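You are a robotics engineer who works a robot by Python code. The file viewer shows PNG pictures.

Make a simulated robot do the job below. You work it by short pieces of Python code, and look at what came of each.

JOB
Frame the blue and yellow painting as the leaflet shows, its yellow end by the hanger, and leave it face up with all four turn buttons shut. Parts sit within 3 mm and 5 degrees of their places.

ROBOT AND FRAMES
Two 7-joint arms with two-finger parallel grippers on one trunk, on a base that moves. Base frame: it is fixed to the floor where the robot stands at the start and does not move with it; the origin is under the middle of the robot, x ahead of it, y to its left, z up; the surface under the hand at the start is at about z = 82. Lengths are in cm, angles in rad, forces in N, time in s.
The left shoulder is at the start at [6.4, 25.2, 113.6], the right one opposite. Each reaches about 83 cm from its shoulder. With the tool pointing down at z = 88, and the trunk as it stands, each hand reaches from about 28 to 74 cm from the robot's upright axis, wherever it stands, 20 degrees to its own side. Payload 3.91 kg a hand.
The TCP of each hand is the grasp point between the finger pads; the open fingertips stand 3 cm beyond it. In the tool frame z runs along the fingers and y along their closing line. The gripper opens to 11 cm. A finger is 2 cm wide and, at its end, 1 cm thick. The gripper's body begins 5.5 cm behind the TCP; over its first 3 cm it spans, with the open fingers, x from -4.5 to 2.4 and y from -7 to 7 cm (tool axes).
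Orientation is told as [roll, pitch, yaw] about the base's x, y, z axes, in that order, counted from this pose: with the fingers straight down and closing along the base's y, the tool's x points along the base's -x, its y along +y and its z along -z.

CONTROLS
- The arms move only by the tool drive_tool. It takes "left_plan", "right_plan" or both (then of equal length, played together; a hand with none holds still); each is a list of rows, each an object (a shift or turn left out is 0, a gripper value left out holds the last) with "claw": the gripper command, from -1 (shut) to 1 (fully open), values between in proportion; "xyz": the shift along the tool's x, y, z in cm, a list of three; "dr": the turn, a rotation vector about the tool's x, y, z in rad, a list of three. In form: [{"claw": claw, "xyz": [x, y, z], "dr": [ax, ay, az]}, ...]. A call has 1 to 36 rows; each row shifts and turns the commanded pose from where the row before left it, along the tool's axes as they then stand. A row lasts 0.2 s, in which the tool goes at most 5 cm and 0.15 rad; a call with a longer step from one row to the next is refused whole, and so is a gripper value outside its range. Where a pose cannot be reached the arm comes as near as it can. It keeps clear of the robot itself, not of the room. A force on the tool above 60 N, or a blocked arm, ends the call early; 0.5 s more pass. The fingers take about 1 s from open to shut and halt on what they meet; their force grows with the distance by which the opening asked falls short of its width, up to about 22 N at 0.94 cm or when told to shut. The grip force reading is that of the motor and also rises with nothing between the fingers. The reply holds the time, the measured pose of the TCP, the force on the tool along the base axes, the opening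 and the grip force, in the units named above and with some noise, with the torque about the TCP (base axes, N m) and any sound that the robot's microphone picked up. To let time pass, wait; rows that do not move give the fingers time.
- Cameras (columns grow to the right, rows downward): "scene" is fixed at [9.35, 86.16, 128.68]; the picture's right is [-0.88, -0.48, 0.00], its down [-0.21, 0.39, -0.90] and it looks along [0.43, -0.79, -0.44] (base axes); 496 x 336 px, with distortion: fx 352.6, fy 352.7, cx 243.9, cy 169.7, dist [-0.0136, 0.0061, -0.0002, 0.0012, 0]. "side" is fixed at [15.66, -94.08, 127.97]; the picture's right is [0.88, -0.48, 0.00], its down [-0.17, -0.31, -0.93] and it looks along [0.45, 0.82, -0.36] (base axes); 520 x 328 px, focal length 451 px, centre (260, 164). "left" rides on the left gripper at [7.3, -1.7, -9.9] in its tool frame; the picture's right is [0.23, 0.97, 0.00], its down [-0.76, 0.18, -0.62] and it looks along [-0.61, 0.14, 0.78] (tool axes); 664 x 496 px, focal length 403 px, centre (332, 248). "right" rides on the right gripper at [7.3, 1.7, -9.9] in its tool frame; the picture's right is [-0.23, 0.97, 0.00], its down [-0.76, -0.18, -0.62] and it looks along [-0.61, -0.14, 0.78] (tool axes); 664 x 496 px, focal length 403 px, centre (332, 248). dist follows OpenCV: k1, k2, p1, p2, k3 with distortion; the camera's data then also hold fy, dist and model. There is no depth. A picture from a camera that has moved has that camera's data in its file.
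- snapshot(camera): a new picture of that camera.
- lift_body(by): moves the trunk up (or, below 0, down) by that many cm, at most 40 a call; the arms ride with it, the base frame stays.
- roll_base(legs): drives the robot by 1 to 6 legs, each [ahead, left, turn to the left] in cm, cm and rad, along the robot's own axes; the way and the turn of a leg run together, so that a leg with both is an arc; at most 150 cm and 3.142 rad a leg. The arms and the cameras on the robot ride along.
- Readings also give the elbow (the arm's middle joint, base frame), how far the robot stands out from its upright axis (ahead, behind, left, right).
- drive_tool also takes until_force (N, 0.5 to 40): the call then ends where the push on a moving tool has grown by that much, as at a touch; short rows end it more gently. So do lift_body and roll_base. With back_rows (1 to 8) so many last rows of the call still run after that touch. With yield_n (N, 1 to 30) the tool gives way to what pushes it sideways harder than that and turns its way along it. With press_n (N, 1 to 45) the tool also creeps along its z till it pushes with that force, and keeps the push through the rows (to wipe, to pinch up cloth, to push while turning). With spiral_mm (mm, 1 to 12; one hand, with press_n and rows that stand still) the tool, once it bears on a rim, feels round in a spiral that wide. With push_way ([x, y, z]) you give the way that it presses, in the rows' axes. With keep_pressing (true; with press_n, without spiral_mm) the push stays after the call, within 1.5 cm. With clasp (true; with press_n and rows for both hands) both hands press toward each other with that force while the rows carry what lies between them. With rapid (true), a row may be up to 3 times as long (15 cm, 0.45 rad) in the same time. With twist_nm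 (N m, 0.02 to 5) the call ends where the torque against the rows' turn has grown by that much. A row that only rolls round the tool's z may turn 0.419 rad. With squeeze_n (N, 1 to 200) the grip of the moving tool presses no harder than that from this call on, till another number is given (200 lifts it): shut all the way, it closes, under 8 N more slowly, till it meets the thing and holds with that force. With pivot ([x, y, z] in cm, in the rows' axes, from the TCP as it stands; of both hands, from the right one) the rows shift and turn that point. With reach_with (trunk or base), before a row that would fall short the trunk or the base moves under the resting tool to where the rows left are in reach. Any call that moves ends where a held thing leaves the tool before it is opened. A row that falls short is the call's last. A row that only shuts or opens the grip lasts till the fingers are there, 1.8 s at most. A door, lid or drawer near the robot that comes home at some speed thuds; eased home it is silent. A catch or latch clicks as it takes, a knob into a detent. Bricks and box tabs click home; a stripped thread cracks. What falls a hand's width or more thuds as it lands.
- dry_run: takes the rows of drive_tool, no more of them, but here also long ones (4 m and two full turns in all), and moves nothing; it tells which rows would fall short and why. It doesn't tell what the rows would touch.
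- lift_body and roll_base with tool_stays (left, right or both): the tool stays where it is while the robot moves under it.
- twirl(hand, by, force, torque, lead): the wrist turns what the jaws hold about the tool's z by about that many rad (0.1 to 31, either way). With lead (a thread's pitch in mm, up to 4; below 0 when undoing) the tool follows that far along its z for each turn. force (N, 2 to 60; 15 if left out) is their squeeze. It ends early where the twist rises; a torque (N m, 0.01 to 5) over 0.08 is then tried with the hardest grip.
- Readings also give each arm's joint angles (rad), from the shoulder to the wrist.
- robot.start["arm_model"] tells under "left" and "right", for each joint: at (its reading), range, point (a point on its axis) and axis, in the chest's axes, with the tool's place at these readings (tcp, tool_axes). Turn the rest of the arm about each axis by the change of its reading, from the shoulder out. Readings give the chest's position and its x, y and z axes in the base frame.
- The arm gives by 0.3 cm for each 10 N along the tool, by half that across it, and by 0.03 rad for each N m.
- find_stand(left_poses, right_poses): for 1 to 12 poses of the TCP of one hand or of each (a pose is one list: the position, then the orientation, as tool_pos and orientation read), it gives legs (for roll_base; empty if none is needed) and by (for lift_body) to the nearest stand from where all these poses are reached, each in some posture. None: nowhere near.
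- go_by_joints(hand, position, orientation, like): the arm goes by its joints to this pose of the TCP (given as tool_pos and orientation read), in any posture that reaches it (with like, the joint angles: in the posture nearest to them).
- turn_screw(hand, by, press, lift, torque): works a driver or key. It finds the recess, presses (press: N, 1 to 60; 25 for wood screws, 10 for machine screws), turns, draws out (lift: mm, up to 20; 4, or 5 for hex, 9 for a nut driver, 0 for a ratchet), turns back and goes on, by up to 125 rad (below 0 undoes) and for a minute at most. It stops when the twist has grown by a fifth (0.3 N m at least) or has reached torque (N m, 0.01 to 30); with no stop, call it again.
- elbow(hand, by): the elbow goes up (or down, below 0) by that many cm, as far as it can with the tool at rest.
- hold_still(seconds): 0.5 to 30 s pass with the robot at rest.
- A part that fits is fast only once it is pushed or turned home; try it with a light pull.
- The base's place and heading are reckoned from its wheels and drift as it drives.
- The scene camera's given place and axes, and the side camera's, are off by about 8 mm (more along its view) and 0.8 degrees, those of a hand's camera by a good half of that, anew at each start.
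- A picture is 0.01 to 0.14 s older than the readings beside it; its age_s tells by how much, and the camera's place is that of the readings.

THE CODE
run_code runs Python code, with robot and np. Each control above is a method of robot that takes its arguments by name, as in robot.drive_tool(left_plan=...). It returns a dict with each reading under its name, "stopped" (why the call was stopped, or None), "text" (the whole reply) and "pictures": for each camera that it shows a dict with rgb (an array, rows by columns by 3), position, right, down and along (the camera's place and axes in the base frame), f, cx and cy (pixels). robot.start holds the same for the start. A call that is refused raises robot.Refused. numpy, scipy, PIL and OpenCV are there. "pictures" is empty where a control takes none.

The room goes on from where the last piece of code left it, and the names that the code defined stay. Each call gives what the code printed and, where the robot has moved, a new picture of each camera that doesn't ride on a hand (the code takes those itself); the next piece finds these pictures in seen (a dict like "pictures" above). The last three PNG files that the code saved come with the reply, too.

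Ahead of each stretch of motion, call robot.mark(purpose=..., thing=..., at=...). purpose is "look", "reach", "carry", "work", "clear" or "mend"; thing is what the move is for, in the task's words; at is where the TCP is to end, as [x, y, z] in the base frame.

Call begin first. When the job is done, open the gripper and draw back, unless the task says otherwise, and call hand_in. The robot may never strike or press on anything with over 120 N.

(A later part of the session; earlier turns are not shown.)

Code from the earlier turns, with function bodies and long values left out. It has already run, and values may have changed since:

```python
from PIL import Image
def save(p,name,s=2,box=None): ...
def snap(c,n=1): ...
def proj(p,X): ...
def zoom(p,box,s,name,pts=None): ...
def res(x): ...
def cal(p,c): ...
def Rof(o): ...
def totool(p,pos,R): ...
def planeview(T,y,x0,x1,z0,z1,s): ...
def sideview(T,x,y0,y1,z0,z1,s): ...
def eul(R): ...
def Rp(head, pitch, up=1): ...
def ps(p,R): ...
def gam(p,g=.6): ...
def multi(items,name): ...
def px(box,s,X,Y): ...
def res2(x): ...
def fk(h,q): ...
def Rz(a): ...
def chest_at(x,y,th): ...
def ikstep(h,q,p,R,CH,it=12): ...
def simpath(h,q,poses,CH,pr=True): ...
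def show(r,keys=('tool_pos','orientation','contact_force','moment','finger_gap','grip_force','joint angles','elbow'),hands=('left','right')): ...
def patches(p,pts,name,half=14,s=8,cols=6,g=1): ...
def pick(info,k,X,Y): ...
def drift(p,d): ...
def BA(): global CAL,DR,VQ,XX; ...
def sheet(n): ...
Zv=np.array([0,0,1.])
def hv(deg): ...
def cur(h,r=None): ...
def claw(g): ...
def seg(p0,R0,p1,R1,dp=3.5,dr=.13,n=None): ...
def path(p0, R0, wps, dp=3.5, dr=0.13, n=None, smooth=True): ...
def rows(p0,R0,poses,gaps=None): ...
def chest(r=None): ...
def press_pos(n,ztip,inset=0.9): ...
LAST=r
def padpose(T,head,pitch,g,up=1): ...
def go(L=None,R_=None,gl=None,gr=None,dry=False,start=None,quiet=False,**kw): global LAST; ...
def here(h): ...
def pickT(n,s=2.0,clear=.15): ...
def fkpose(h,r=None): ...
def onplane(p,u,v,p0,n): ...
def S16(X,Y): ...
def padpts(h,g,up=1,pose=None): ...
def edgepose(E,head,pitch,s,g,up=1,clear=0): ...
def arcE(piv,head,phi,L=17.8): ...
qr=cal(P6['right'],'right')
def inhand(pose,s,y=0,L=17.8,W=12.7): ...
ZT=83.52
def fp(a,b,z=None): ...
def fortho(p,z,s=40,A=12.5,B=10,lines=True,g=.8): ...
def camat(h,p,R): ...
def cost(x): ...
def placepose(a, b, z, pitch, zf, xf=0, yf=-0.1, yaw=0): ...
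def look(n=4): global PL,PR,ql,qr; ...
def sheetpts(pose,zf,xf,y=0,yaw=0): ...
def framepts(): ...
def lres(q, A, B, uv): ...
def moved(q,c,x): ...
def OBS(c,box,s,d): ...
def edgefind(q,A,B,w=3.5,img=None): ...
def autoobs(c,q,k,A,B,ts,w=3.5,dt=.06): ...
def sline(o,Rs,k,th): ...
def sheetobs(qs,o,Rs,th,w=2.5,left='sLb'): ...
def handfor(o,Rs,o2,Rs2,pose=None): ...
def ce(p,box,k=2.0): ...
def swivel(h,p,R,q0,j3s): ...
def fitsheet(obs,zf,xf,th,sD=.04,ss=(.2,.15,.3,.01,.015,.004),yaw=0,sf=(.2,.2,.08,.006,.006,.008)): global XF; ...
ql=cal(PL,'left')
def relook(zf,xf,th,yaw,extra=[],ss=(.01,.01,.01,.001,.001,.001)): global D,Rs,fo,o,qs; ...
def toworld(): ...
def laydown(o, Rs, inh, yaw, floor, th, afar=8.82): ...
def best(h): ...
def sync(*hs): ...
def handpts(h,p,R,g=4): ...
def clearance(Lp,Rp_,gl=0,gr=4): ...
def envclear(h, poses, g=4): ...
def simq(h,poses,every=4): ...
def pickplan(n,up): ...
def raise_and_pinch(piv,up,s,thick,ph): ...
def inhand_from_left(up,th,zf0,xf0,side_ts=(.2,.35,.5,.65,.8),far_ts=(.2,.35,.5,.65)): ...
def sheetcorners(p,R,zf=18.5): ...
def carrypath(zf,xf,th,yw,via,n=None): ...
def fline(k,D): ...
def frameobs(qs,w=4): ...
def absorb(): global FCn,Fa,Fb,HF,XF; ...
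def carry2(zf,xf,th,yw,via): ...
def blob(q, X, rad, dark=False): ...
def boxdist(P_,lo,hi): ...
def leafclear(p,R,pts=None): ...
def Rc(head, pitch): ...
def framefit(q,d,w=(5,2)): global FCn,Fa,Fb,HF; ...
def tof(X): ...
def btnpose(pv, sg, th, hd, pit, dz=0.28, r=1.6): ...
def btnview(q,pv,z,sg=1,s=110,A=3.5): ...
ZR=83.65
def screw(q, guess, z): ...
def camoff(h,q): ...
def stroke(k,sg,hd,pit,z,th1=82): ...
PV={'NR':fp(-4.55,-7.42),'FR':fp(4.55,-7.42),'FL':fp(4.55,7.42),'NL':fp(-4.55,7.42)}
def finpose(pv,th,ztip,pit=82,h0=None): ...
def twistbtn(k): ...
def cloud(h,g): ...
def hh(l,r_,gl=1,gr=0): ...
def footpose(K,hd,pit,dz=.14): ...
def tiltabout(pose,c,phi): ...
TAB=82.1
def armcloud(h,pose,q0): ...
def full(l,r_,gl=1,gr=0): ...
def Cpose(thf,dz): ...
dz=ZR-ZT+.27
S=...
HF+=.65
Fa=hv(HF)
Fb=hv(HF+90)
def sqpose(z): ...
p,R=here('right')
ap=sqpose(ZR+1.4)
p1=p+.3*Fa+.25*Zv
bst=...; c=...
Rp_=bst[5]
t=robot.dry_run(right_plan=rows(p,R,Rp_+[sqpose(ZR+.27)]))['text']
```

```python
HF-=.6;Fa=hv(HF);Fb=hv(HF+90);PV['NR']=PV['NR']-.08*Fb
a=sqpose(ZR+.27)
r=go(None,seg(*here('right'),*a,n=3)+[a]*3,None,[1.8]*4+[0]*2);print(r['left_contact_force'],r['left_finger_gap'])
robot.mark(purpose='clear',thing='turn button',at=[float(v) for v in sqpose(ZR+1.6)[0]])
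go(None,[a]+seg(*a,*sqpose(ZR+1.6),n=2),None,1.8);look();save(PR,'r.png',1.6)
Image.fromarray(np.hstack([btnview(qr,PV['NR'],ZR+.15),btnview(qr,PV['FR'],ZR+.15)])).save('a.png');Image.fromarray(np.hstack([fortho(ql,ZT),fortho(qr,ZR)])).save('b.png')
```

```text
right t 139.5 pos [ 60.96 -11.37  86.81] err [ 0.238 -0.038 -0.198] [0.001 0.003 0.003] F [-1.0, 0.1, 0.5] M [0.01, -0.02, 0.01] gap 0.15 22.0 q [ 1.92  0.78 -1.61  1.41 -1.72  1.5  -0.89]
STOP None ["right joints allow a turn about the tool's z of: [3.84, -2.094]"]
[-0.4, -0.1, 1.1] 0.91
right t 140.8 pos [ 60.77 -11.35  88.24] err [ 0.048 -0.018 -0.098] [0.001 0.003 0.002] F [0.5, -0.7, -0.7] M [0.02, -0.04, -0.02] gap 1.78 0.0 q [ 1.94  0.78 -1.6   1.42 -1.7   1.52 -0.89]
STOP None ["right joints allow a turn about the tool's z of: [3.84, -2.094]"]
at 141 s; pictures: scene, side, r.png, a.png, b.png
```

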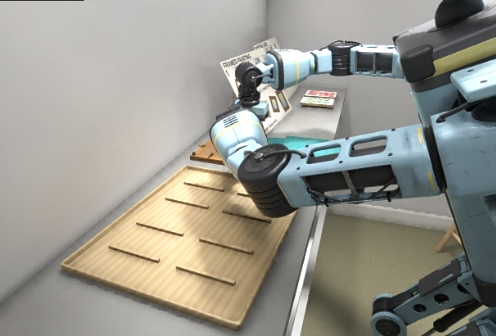

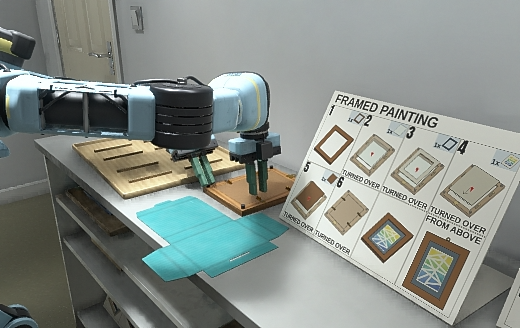

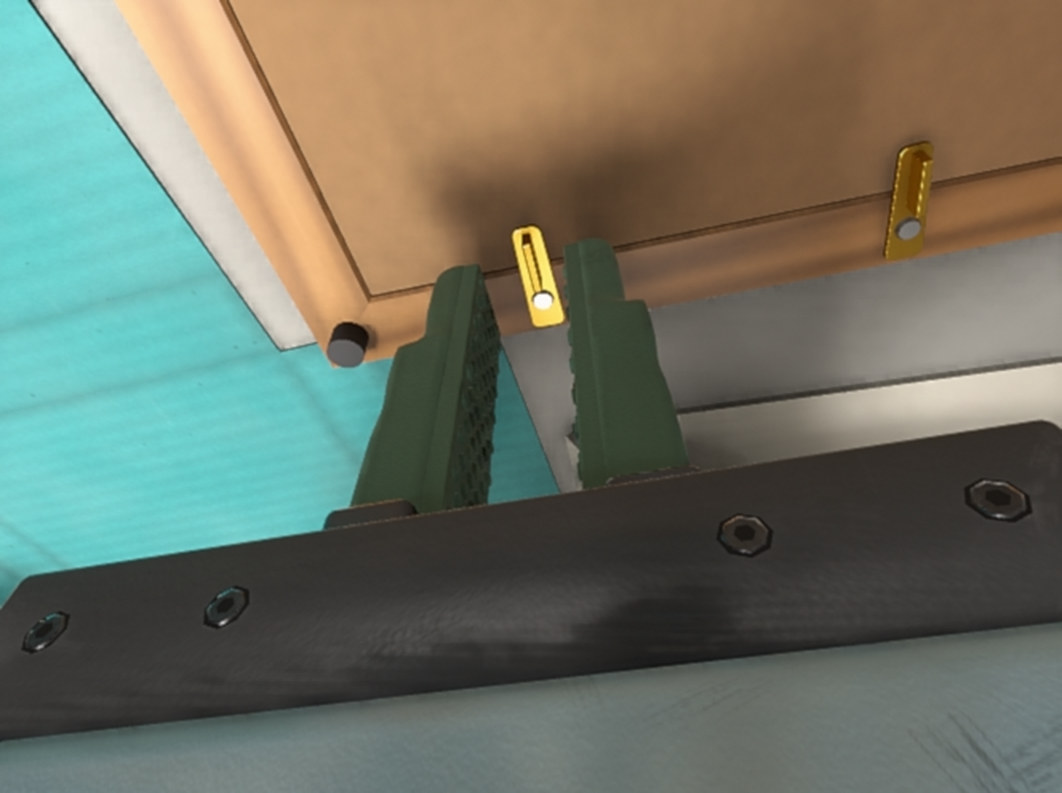

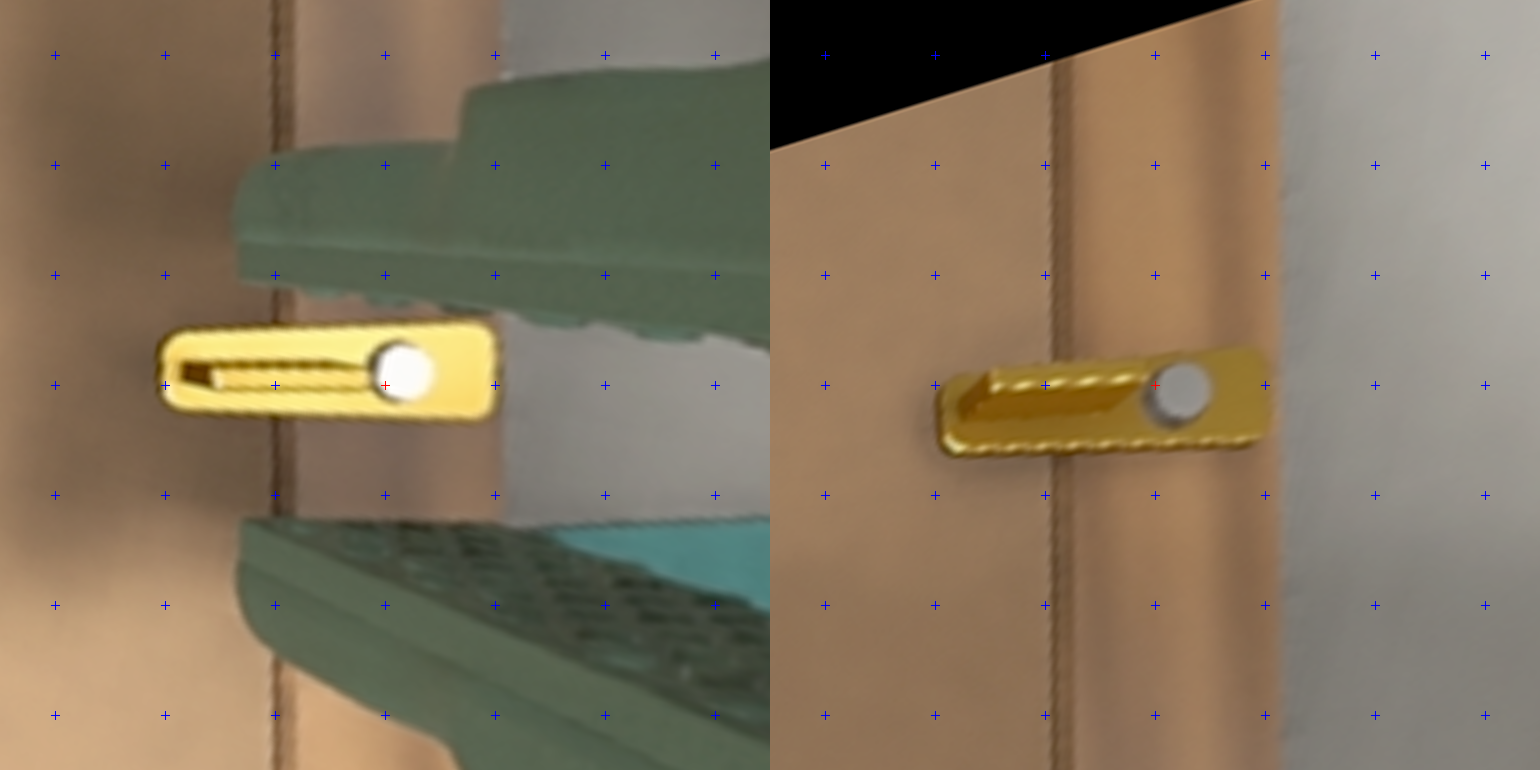

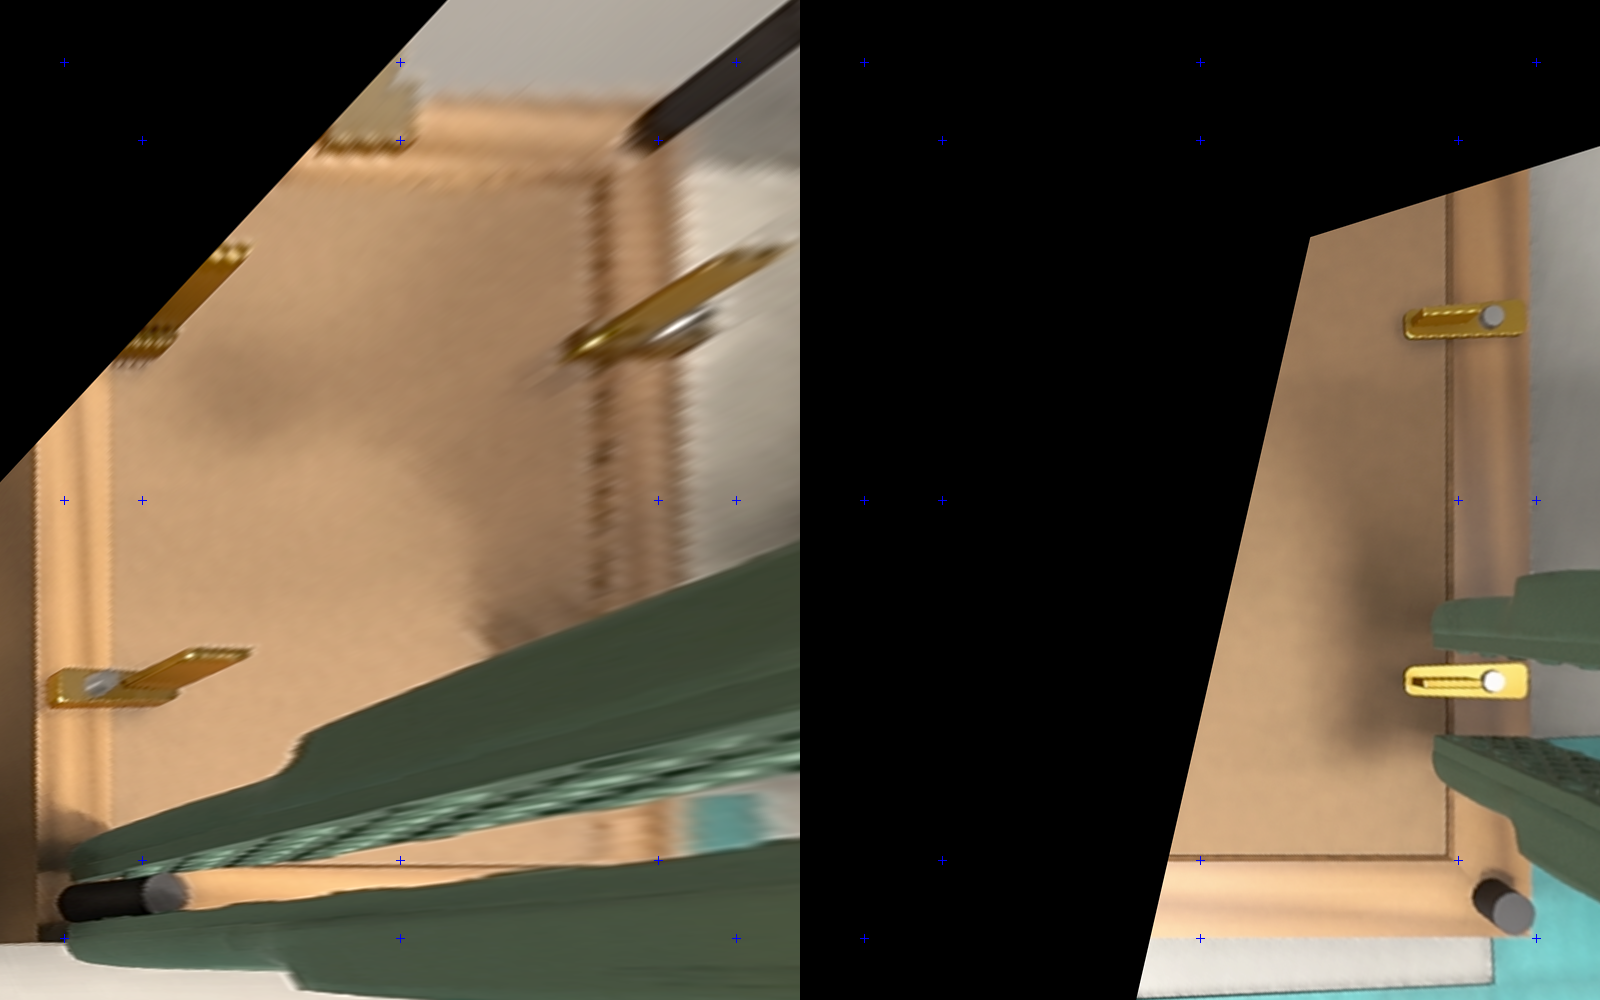

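```python
FCn=fp(.07,.25);sync();pvF=fp(11.03,0,TAB);BO=-2.5;AF=46;SF=3.0
tgt=edgepose(arcE(pvF+BO*Fb,HF,11,22.06),HF,AF,SF,5.5,1,clear=.3);pre=(tgt[0]-5.3*tgt[1][:,2],tgt[1])
p,R=here('right');Rp_=path(p,R,[((p+pre[0])/2+[0,0,1],seg(p,R,*pre,n=2)[0][1]),pre],dp=1.6,dr=.11)
l0=here('left');Lp=[tiltabout(l0,pvF,f) for f in (.4,1.2,2.5,4,5.8,7.6,9.2,10.4,11)]
print([hh(l0,x,1,5.5) for x in Rp_],[hh(x,pre,1,5.5) for x in Lp],[hh(Lp[-1],x,1,5.5) for x in seg(*pre,*tgt,n=4)])
simq('right',Rp_+[tgt])
go([l0]*len(Rp_)+Lp+[Lp[-1]],Rp_+[pre]*len(Lp)+[tgt],dry=True)
```

```text
[4.3, 4.6, 4.8, 4.8, 4.7, 5.0, 5.6, 6.2] [6.2, 6.1, 6.0, 5.9, 5.7, 5.4, 5.2, 5.0, 4.9] [4.0, 3.3, 2.9, 2.3]
0 [ 1.94  0.85 -1.6   1.57 -1.76  1.47 -0.81] 0.000 [ 36. -32. 111.]
4 [ 1.92  1.07 -1.6   2.04 -2.13  1.27 -0.48] 0.000 [ 32. -37. 111.]
8 [ 1.76  1.1  -1.63  2.13 -2.61  1.1  -0.22] 0.000 [ 30. -38. 109.]
every row is in reach
at 141 s; pictures: scene, side
```

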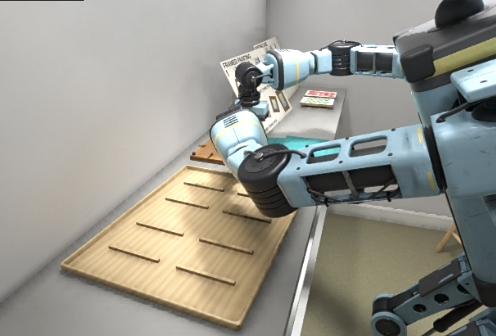

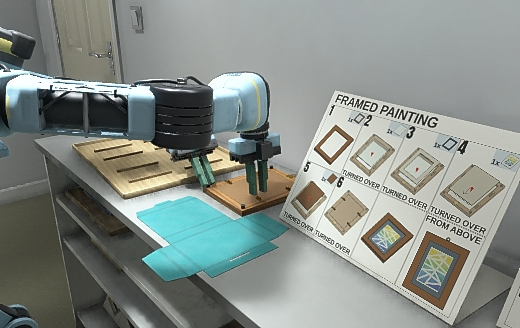

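```python
robot.mark(purpose='reach',thing='frame',at=[float(v) for v in tgt[0]])
go([l0]*(len(Rp_)-2)+Lp,Rp_,None,5.5);look()
pts=[arcE(pvF+b*Fb,HF,11,22.06) for b in (-8.5,-4,0,4,8.5)]
zoom(gam(qr,.8),(0,0,664,400),2,'r.png',[proj(qr,X) for X in pts]);zoom(gam(ql,.8),(0,0,664,400),2,'l.png',[proj(ql,X) for X in pts])
zoom(snap('side',4),(175,135,305,225),9,'a.png',[proj(VQ['side0'],X) for X in pts])
```

```text
left t 144.1 pos [54.59  2.49 90.44] err [-0.014  0.022 -0.01 ] [0.008 0.001 0.004] F [-0.1, 0.3, -1.1] M [0.02, 0.01, 0.0] gap 0.9 22.3 q [ 1.69 -0.13 -1.21  0.9   1.64 -1.2  -0.69]
right t 144.1 pos [52.43 -9.36 91.73] err [-0.092  0.064 -0.094] [-0.006  0.     0.006] F [0.7, -0.7, 0.1] M [0.03, 0.04, 0.02] gap 5.43 0.0 q [ 1.79  1.18 -1.58  2.3  -2.56  1.2  -0.23]
STOP None ["left joints allow a turn about the tool's z of: [2.269, -3.665]", "right joints allow a turn about the tool's z of: [4.189, -3.142]"]
at 144 s; pictures: scene, side, r.png, l.png, a.png
```

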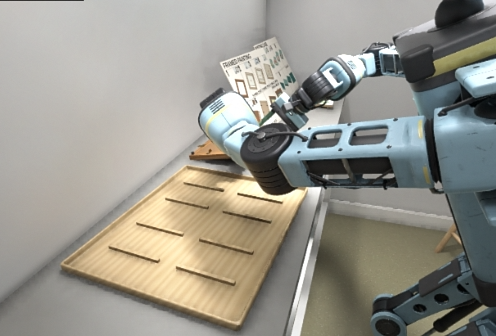

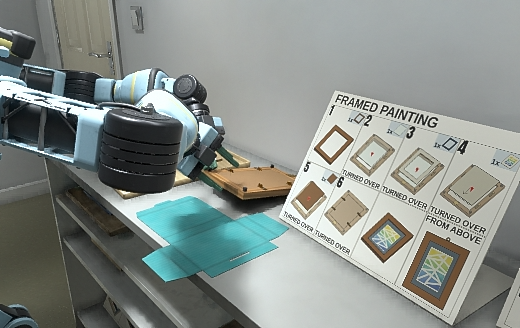

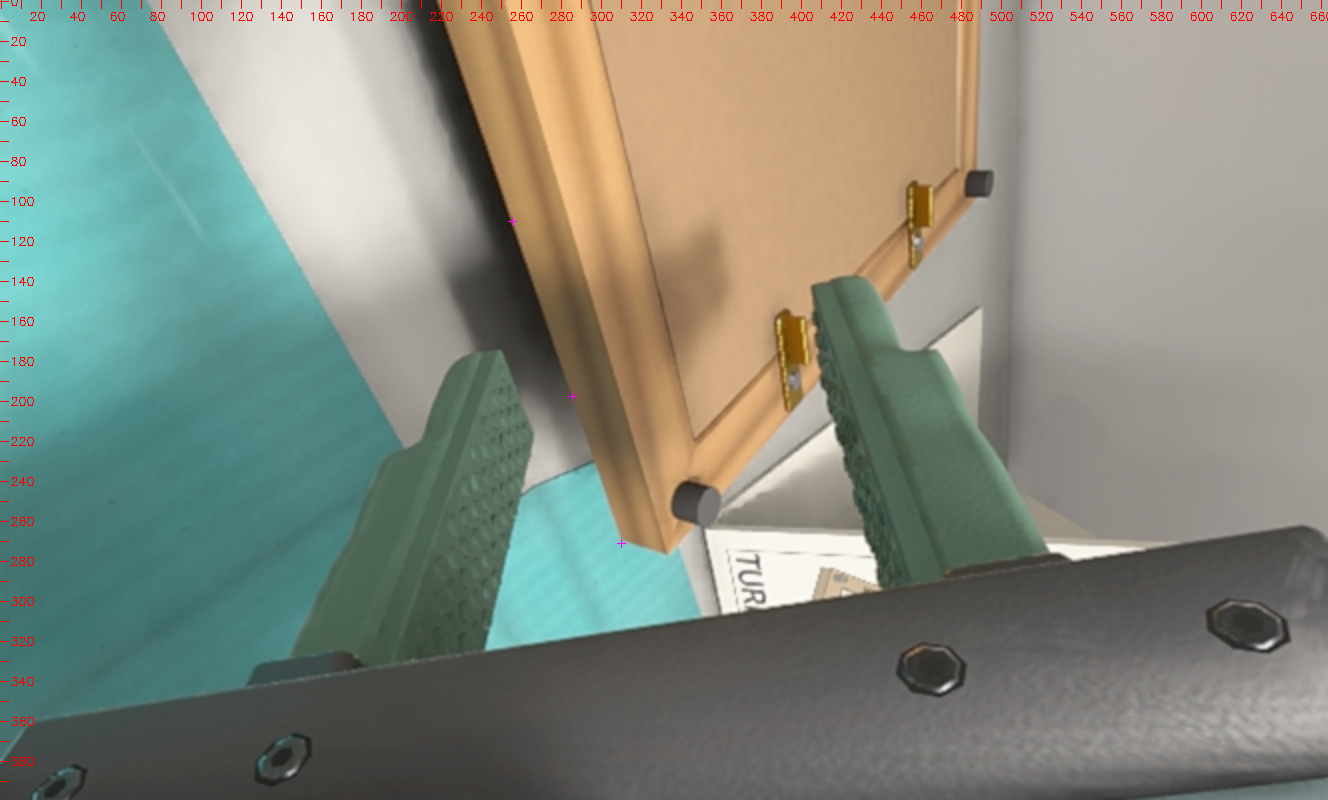

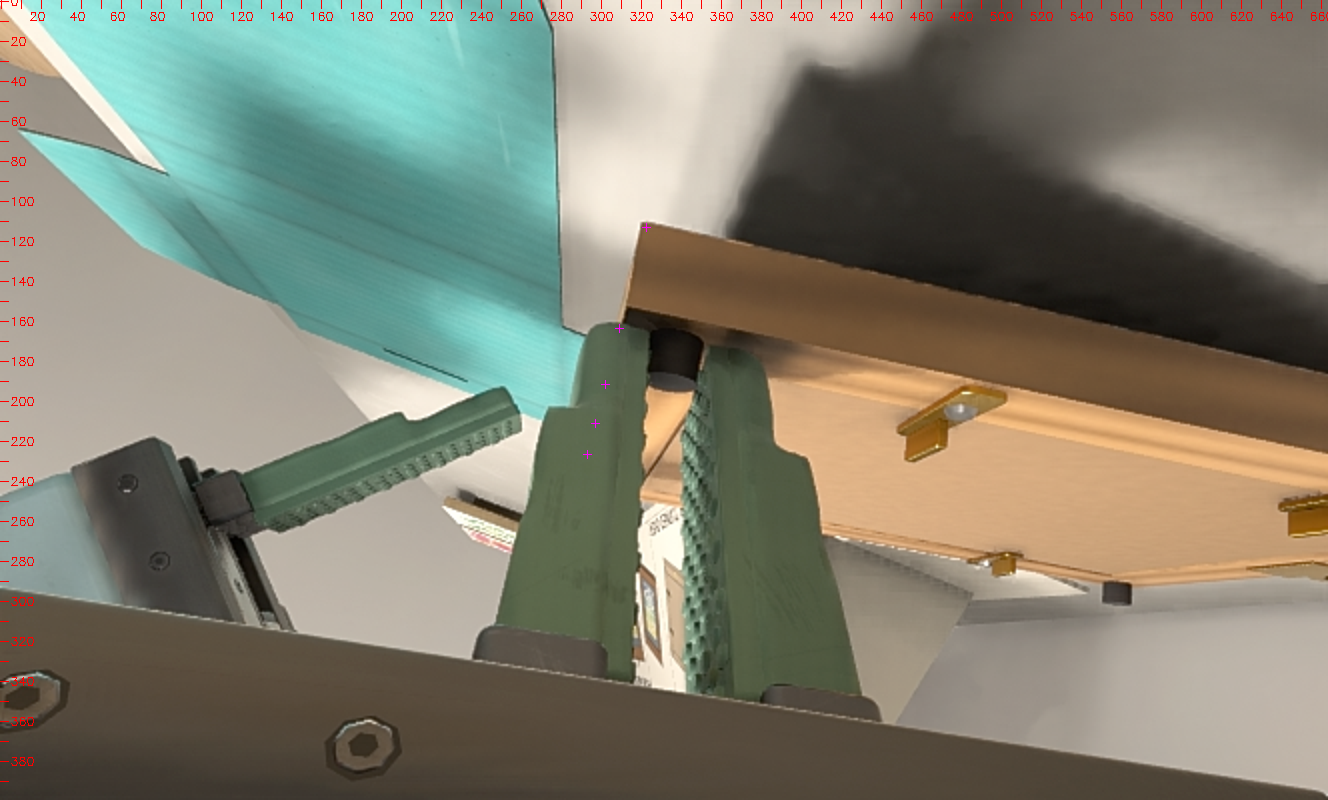

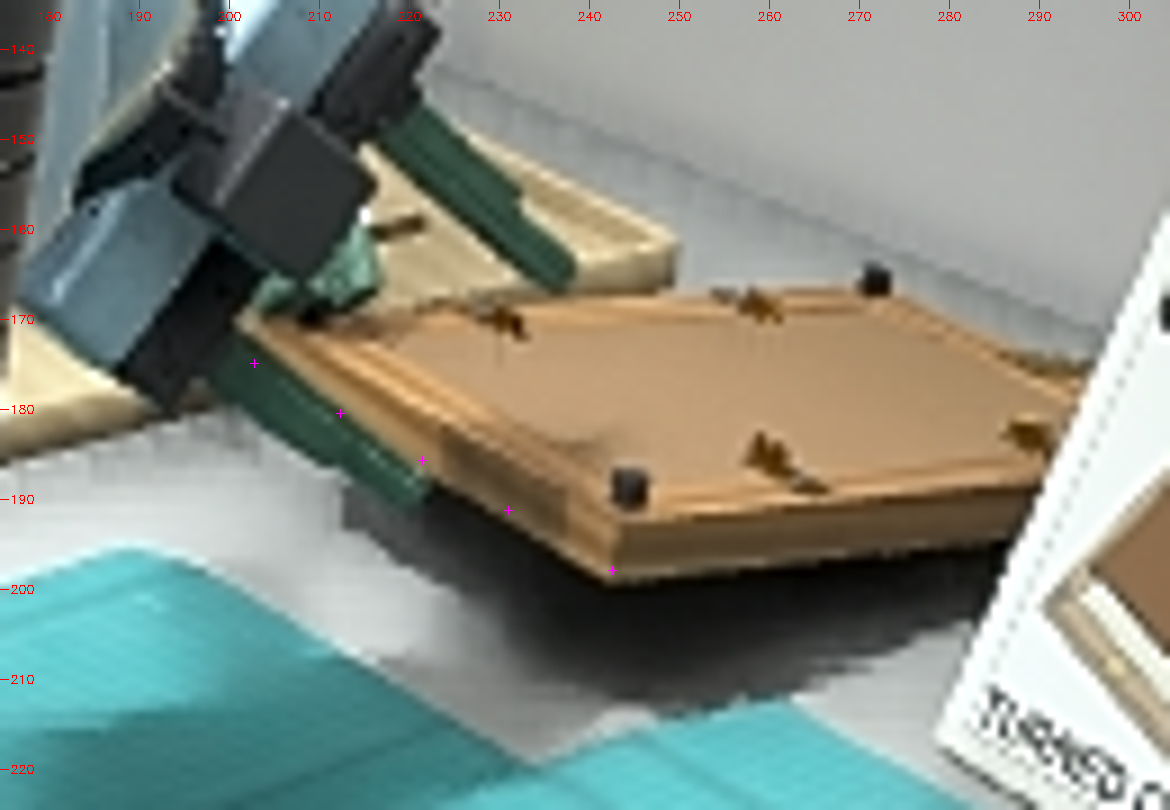

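```python
import inspect
for h in ('left','right'):
    p,R=here(h); print(h,np.round(p,2),np.round(R,3).tolist())
print(tgt, pre)
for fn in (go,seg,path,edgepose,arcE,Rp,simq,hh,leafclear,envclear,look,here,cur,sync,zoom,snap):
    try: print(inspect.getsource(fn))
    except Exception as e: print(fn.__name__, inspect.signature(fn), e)
look()
print(type(PL), type(ql))
```

```text
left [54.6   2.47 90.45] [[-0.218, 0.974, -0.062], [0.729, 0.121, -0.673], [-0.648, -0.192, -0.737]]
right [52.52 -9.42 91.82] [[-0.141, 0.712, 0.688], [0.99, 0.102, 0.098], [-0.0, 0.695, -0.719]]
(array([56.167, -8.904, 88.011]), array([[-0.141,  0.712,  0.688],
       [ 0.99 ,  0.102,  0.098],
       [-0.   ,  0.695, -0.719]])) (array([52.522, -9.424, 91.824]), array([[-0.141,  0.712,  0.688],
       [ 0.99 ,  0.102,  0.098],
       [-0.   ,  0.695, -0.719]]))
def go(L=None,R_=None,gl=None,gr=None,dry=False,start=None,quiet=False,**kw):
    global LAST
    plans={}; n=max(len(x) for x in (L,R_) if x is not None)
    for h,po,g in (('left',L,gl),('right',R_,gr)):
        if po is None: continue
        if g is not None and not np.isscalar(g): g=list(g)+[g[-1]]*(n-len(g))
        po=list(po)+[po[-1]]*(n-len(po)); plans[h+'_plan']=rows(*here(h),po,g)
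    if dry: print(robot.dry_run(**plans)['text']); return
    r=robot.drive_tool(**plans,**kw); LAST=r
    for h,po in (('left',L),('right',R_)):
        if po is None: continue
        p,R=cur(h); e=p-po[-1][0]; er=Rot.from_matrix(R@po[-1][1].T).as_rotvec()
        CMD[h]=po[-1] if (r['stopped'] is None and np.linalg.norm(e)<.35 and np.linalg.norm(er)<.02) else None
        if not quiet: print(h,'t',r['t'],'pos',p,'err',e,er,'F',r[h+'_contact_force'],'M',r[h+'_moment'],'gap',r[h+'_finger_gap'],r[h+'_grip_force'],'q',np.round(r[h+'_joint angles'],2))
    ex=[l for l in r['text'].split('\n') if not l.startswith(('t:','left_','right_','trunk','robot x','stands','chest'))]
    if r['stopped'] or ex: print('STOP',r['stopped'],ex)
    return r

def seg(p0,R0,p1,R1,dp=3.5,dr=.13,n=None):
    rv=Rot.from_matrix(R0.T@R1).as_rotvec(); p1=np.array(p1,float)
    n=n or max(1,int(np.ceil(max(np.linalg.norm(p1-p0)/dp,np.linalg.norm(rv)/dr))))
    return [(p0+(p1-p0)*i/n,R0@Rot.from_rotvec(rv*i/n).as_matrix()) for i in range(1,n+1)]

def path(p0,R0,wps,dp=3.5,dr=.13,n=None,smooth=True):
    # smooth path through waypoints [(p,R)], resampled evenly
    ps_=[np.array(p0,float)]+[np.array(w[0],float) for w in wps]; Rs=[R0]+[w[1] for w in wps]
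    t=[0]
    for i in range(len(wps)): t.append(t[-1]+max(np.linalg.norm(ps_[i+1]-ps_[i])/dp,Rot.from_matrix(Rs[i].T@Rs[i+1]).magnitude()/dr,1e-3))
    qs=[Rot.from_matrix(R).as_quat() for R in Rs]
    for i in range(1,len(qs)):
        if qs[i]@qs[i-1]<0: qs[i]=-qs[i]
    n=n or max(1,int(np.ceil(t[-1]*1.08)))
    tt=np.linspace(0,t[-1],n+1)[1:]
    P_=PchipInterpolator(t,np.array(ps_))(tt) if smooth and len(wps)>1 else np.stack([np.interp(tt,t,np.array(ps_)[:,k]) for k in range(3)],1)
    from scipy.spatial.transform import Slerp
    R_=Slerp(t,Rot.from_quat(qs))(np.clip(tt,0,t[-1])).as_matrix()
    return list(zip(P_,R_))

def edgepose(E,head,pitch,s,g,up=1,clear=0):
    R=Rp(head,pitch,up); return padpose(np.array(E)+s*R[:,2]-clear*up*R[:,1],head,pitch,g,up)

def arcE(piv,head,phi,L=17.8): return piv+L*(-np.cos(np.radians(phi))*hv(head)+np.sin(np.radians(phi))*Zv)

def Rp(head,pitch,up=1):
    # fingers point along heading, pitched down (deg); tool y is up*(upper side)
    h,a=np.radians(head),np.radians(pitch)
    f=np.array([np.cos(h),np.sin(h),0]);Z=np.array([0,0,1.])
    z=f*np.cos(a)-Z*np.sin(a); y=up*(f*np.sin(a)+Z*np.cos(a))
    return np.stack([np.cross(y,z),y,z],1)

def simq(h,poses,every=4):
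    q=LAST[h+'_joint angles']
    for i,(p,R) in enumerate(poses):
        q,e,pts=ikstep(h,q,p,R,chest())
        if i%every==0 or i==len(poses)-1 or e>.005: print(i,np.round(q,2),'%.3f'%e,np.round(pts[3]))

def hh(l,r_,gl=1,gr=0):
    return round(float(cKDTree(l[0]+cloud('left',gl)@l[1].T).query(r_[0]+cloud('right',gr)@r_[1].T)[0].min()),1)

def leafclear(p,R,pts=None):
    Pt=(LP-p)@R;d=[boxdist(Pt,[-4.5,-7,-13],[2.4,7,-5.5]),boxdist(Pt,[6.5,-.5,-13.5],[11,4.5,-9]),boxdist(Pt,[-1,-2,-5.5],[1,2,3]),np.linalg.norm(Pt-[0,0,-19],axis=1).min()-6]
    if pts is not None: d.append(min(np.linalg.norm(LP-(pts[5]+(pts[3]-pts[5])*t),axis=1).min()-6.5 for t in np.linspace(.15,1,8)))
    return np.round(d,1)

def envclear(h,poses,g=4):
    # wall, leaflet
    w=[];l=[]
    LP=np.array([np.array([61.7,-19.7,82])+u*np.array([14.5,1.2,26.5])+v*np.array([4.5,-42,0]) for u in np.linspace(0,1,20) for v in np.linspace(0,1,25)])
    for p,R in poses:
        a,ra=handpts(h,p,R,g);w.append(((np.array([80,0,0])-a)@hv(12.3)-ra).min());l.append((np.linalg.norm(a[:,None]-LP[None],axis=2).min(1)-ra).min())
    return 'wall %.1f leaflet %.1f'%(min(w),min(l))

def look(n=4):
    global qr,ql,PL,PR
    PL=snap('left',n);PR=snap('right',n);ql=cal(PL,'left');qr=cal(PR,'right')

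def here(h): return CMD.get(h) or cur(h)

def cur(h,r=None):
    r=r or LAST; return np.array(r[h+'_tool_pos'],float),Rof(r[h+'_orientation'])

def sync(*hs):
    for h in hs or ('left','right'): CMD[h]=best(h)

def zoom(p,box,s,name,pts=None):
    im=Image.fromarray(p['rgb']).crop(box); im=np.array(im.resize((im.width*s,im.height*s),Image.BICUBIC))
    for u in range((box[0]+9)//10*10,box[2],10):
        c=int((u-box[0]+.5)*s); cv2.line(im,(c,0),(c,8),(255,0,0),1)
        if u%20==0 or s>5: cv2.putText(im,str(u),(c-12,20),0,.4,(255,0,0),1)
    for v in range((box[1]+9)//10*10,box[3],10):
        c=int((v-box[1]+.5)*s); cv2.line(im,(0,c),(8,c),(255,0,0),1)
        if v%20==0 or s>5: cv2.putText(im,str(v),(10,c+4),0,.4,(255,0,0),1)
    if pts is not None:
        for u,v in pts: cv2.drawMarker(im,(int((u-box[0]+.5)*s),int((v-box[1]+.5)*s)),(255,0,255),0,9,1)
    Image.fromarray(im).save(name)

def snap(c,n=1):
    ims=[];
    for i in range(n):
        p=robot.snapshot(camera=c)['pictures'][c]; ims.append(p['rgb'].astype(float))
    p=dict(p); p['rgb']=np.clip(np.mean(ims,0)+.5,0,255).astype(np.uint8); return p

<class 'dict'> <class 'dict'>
at 144 s; pictures: none, as the robot has not moved
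```

```python
Image.fromarray(PL['rgb']).save('l.png');Image.fromarray(PR['rgb']).save('r.png')
s=snap('side',2);c=snap('scene',2)
a=np.array(Image.fromarray(s['rgb']).resize((1040,656),Image.BICUBIC));b=np.array(Image.fromarray(c['rgb']).resize((1040,704),Image.BICUBIC))
Image.fromarray(np.vstack([a,b])).save('f.png')
print(LAST['text'])
```

```text
t: 144.1
left_tool_pos: [54.59, 2.49, 90.44]
left_orientation: [-0.253, -0.698, -1.277]
left_contact_force: [-0.1, 0.3, -1.1]
left_moment: [0.02, 0.01, 0.0]
left_finger_gap: 0.9
left_grip_force: 22.3
left_joint angles: [1.693, -0.133, -1.208, 0.897, 1.642, -1.204, -0.689]
left_elbow: [32.12, 34.47, 103.74]
right_tool_pos: [52.43, -9.36, 91.73]
right_orientation: [0.767, -0.006, -1.423]
right_contact_force: [0.7, -0.7, 0.1]
right_moment: [0.03, 0.04, 0.02]
right_finger_gap: 5.43
right_grip_force: 0.0
right_joint angles: [1.792, 1.18, -1.585, 2.295, -2.555, 1.203, -0.227]
right_elbow: [28.66, -39.85, 109.9]
left joints allow a turn about the tool's z of: [2.269, -3.665]
right joints allow a turn about the tool's z of: [4.189, -3.142]
trunk travel left (down, up): [-39.9, 11.5]
robot x, y, heading: [-1.77, 10.84, 0.171]
stands out: [63.4, 29.1, 31.4, 61.3]
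chest position: [2.69, 11.43, 114.56]
chest axes: [[0.8787, 0.153, -0.4521], [-0.1715, 0.9852, 0.0001], [0.4454, 0.0774, 0.892]]
at 144 s; pictures: l.png, r.png, f.png
```

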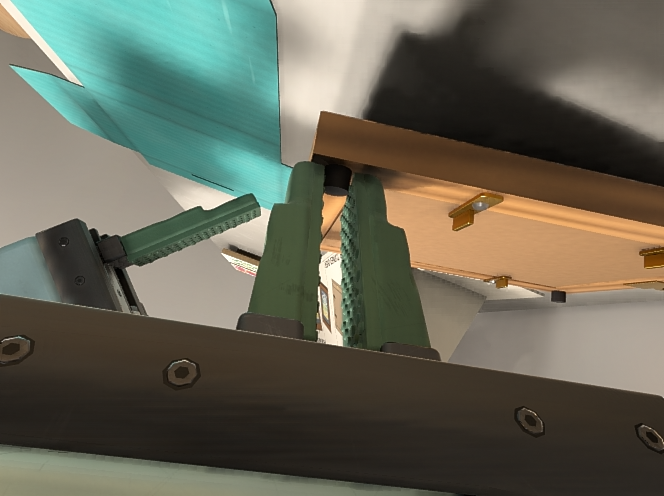

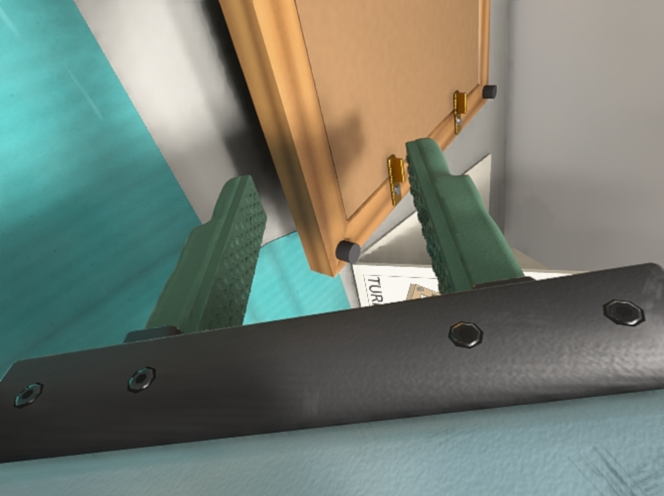

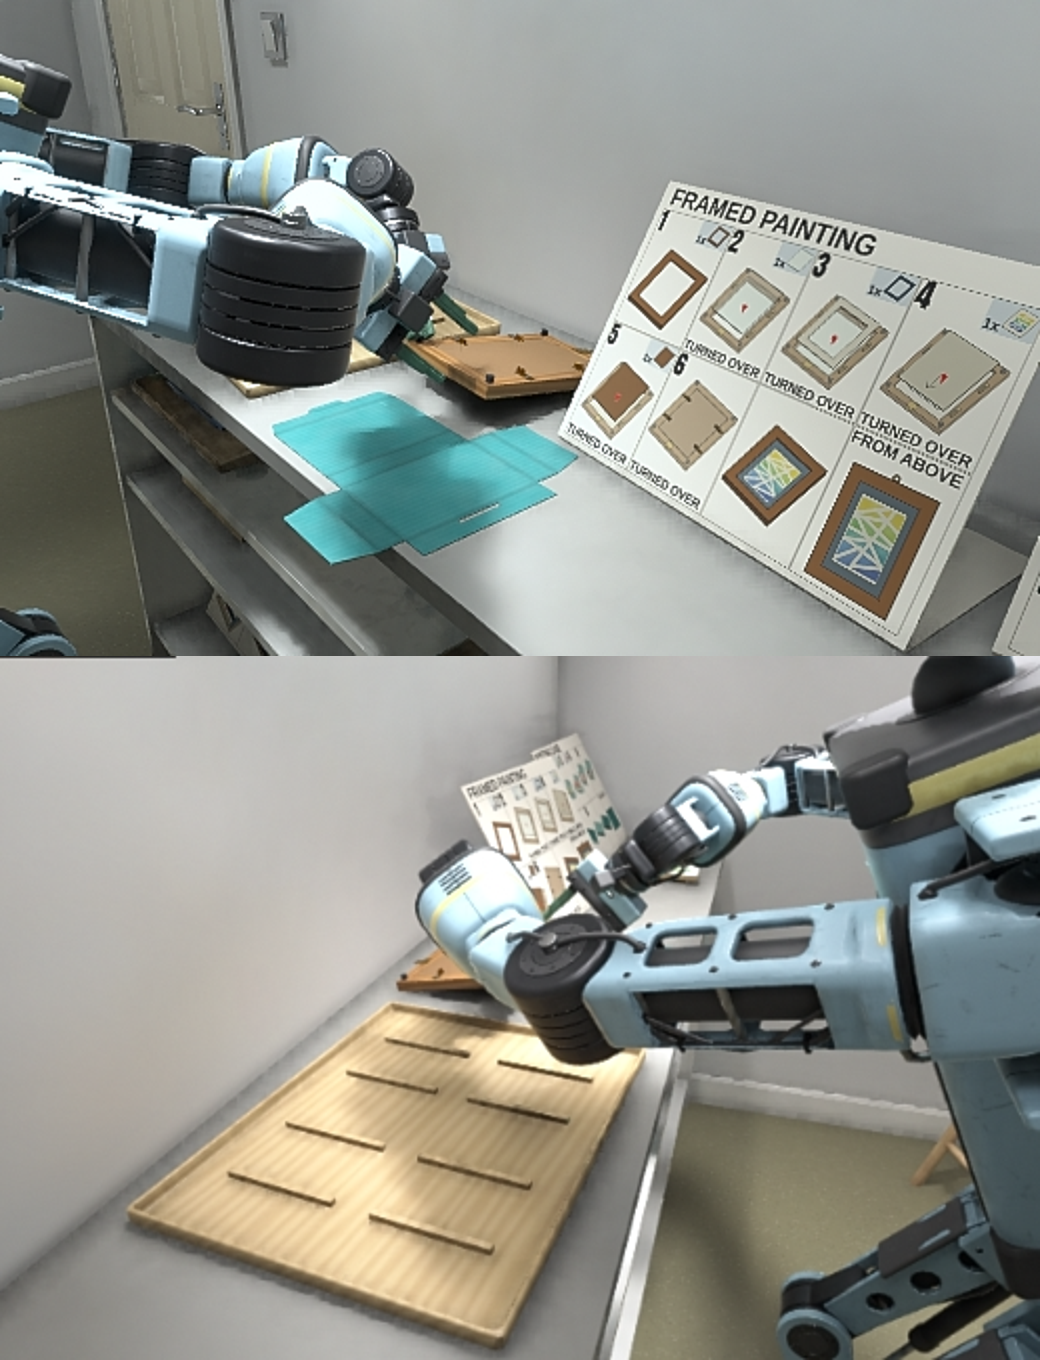

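```python
tg0=edgepose(arcE(pvF+BO*Fb,HF,11,22.06),HF,AF,SF,5.5,1,clear=0.0)
robot.mark(purpose='reach',thing='frame',at=[float(v) for v in tg0[0]])
r=go(None,seg(*here('right'),*tgt,n=4)+[tg0])
print(r['left_contact_force'],r['left_finger_gap'])
look();Image.fromarray(PL['rgb']).save('l.png');Image.fromarray(PR['rgb']).save('r.png')
```

```text
right t 145.5 pos [56.37 -8.74 88.14] err [-0.011  0.134 -0.08 ] [-0.005  0.001  0.006] F [-0.4, 0.5, -1.0] M [-0.02, 0.01, 0.0] gap 5.44 0.5 q [ 1.77  1.09 -1.63  2.12 -2.6   1.1  -0.23]
STOP None ["right joints allow a turn about the tool's z of: [4.189, -3.316]"]
[0.5, 0.3, -1.0] 0.91
at 145 s; pictures: scene, side, l.png, r.png
```

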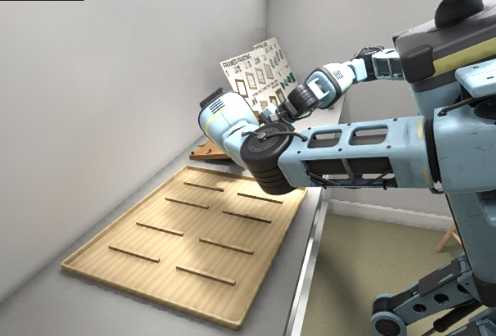

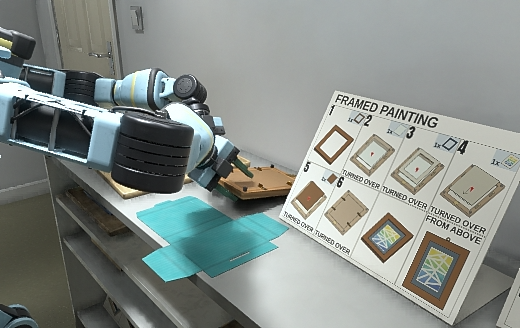

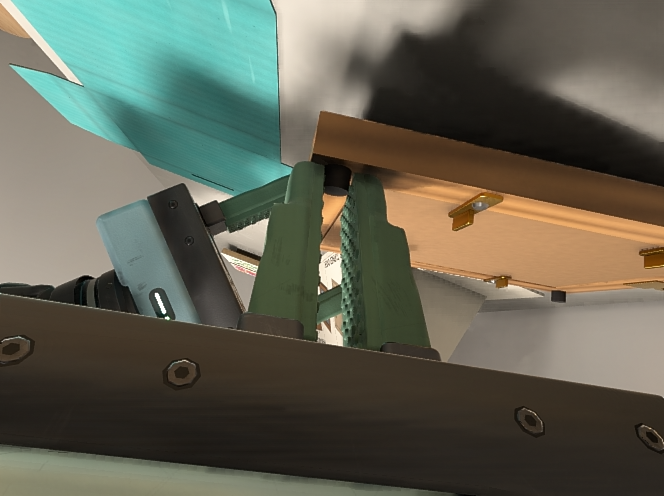

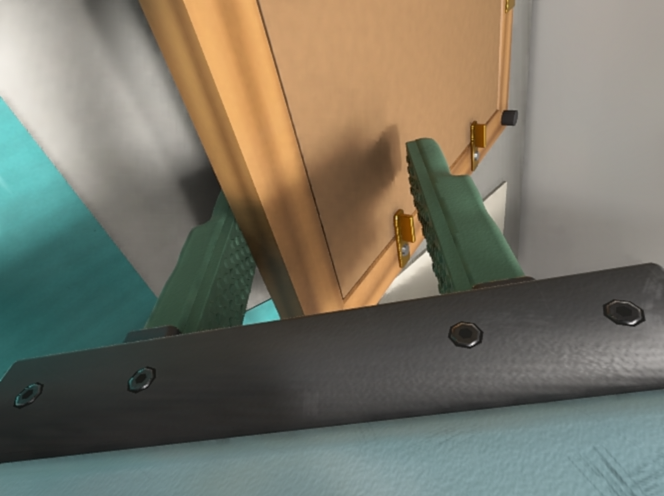

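```python
p,R=best('right')
E=arcE(pvF+BO*Fb,HF,11,22.06)
print('edge in tool',R.T@(E-p))
pts=[proj(qr,E+t*Fb) for t in (-4,-2,-1,0,1,2,4)]+[proj(qr,p+R@np.array([x,-2.72,z])) for x in (1,-1) for z in (-2,0,3)]
zoom(gam(qr,.7),(130,120,370,340),4,'z.png',pts)
pl,Rl=here('left')
# left withdrawal: back along the tool, then up and toward the tray
w1=(pl-3.0*Rl[:,2],Rl)
w2=(pl-6*Rl[:,2]+13*Fb+4*Zv-4*Fa,Rl)
print(w2[0])
LW=[(pl,Rl)]*2+path(pl,Rl,[w1,w2],dp=3.0)
go(LW,None,2.8,dry=True)
simq('left',LW)
print([hh(l,here('right'),2.8,5.5) for l in LW])
RU=[edgepose(arcE(pvF+BO*Fb,HF,ph,22.06),HF,AF,SF,5.5,1) for ph in np.linspace(11,46,11)[1:]]
print([hh(LW[-1],x,2.8,5.5) for x in RU]); simq('right',RU); print([leafclear(*x) for x in RU[::3]])
print(RU[-1][0])
```

```text
edge in tool [-0.081 -2.75  -0.029]
[49.178 18.813 98.87 ]
every row is in reach
0 [ 1.69 -0.13 -1.21  0.9   1.64 -1.2  -0.69] 0.000 [ 32.  35. 103.]
4 [ 1.73  0.03 -1.17  1.09  1.68 -1.28 -0.62] 0.000 [ 32.  40. 105.]
8 [ 1.72  0.3  -1.11  1.43  1.74 -1.35 -0.52] 0.000 [ 30.  49. 105.]
9 [ 1.7   0.38 -1.09  1.52  1.76 -1.36 -0.51] 0.000 [ 28.  52. 104.]
[2.1, 2.1, 3.4, 3.9, 4.6, 5.7, 7.4, 9.6, 12.1, 14.7]
[14.7, 14.7, 14.8, 14.9, 15.1, 15.4, 15.8, 16.3, 16.9, 17.4]
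0 [ 1.79  1.1  -1.62  2.13 -2.57  1.11 -0.25] 0.000 [ 31. -38. 109.]
4 [ 1.88  1.09 -1.55  2.09 -2.41  1.16 -0.35] 0.000 [ 31. -38. 111.]
8 [ 1.96  1.03 -1.5   1.99 -2.28  1.19 -0.46] 0.000 [ 33. -36. 112.]
9 [ 1.98  1.02 -1.49  1.95 -2.26  1.19 -0.49] 0.000 [ 33. -36. 113.]
[array([12.4, 23.2, 11.4, 21.5]), array([13. , 23.7, 11.7, 22.2]), array([13. , 23.7, 11.7, 22.1]), array([12.4, 23.2, 11.6, 21.4])]
[62.648 -7.98  99.879]
at 145 s; pictures: scene, side, z.png
```

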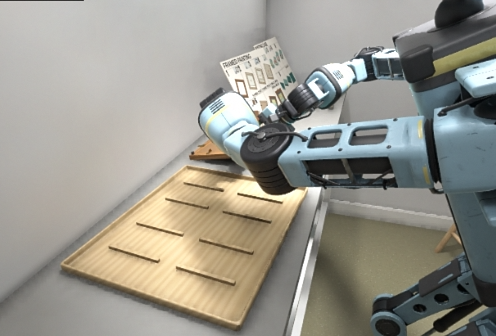

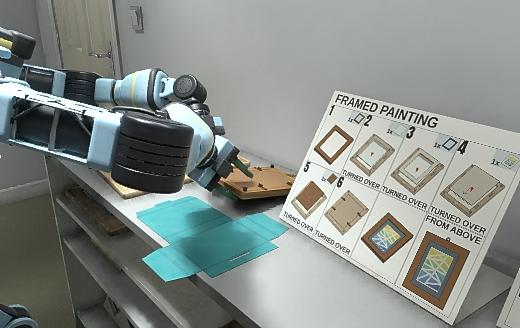

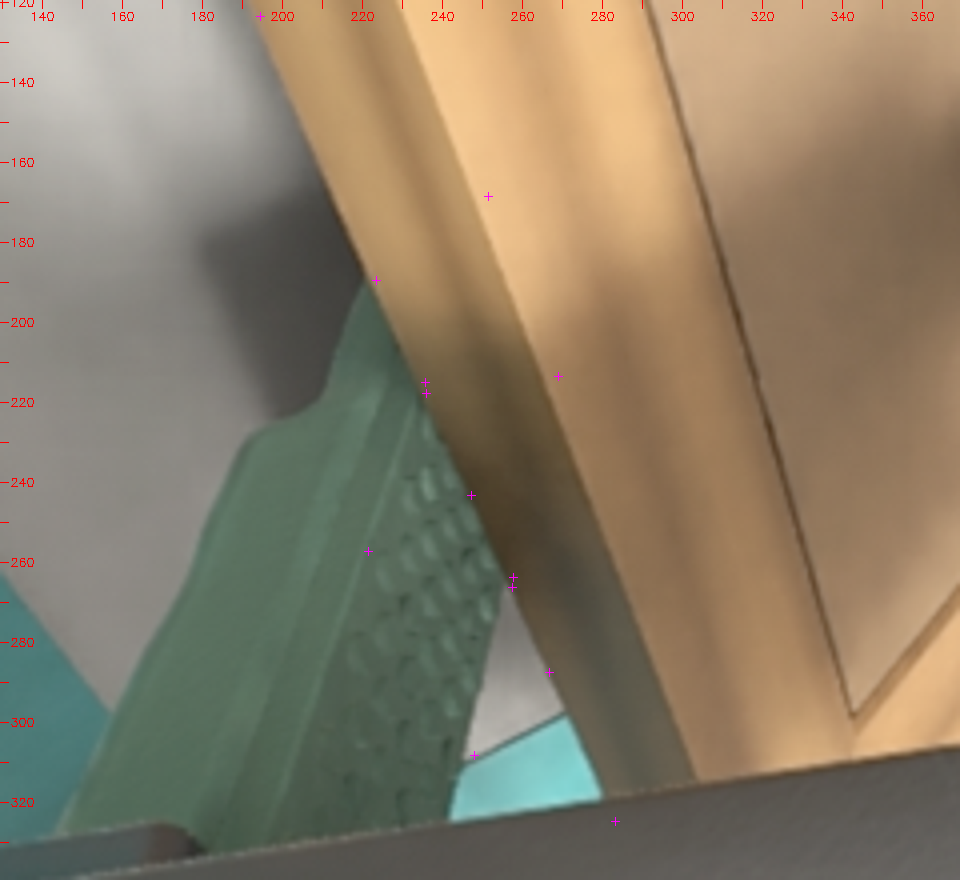

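```python
w2=(pl-6*Rl[:,2]+16*Fb+4*Zv-5*Fa,Rl)
LW=[(pl,Rl)]+path(pl,Rl,[w1,w2],dp=3.0)
robot.mark(purpose='clear',thing='frame',at=[float(v) for v in w2[0]])
r=go(LW,None,[2.8,2.8,2.8,3.5,4.5,5.5,6])
print(r['right_contact_force'],r['right_moment'])
look();Image.fromarray(PL['rgb']).save('l.png');Image.fromarray(PR['rgb']).save('r.png')
p,R=best('right')
pts=[proj(qr,E+t*Fb) for t in (-4,-2,-1,0,1,2,4)]+[proj(qr,p+R@np.array([x,-2.72,z])) for x in (1,-1) for z in (-2,0,3)]
zoom(gam(qr,.7),(130,120,370,340),4,'z.png',pts)
```

```text
left t 148.2 pos [47.77 21.59 99.07] err [ 0.005 -0.051  0.2  ] [ 0.002 -0.001  0.001] F [0.5, -0.1, 0.0] M [0.0, -0.04, -0.01] gap 5.99 0.1 q [ 1.69  0.47 -1.08  1.61  1.78 -1.37 -0.51]
STOP None ["left joints allow a turn about the tool's z of: [2.443, -4.014]"]
[-0.6, 0.6, -1.6] [-0.01, -0.04, -0.01]
at 148 s; pictures: scene, side, l.png, r.png, z.png
```

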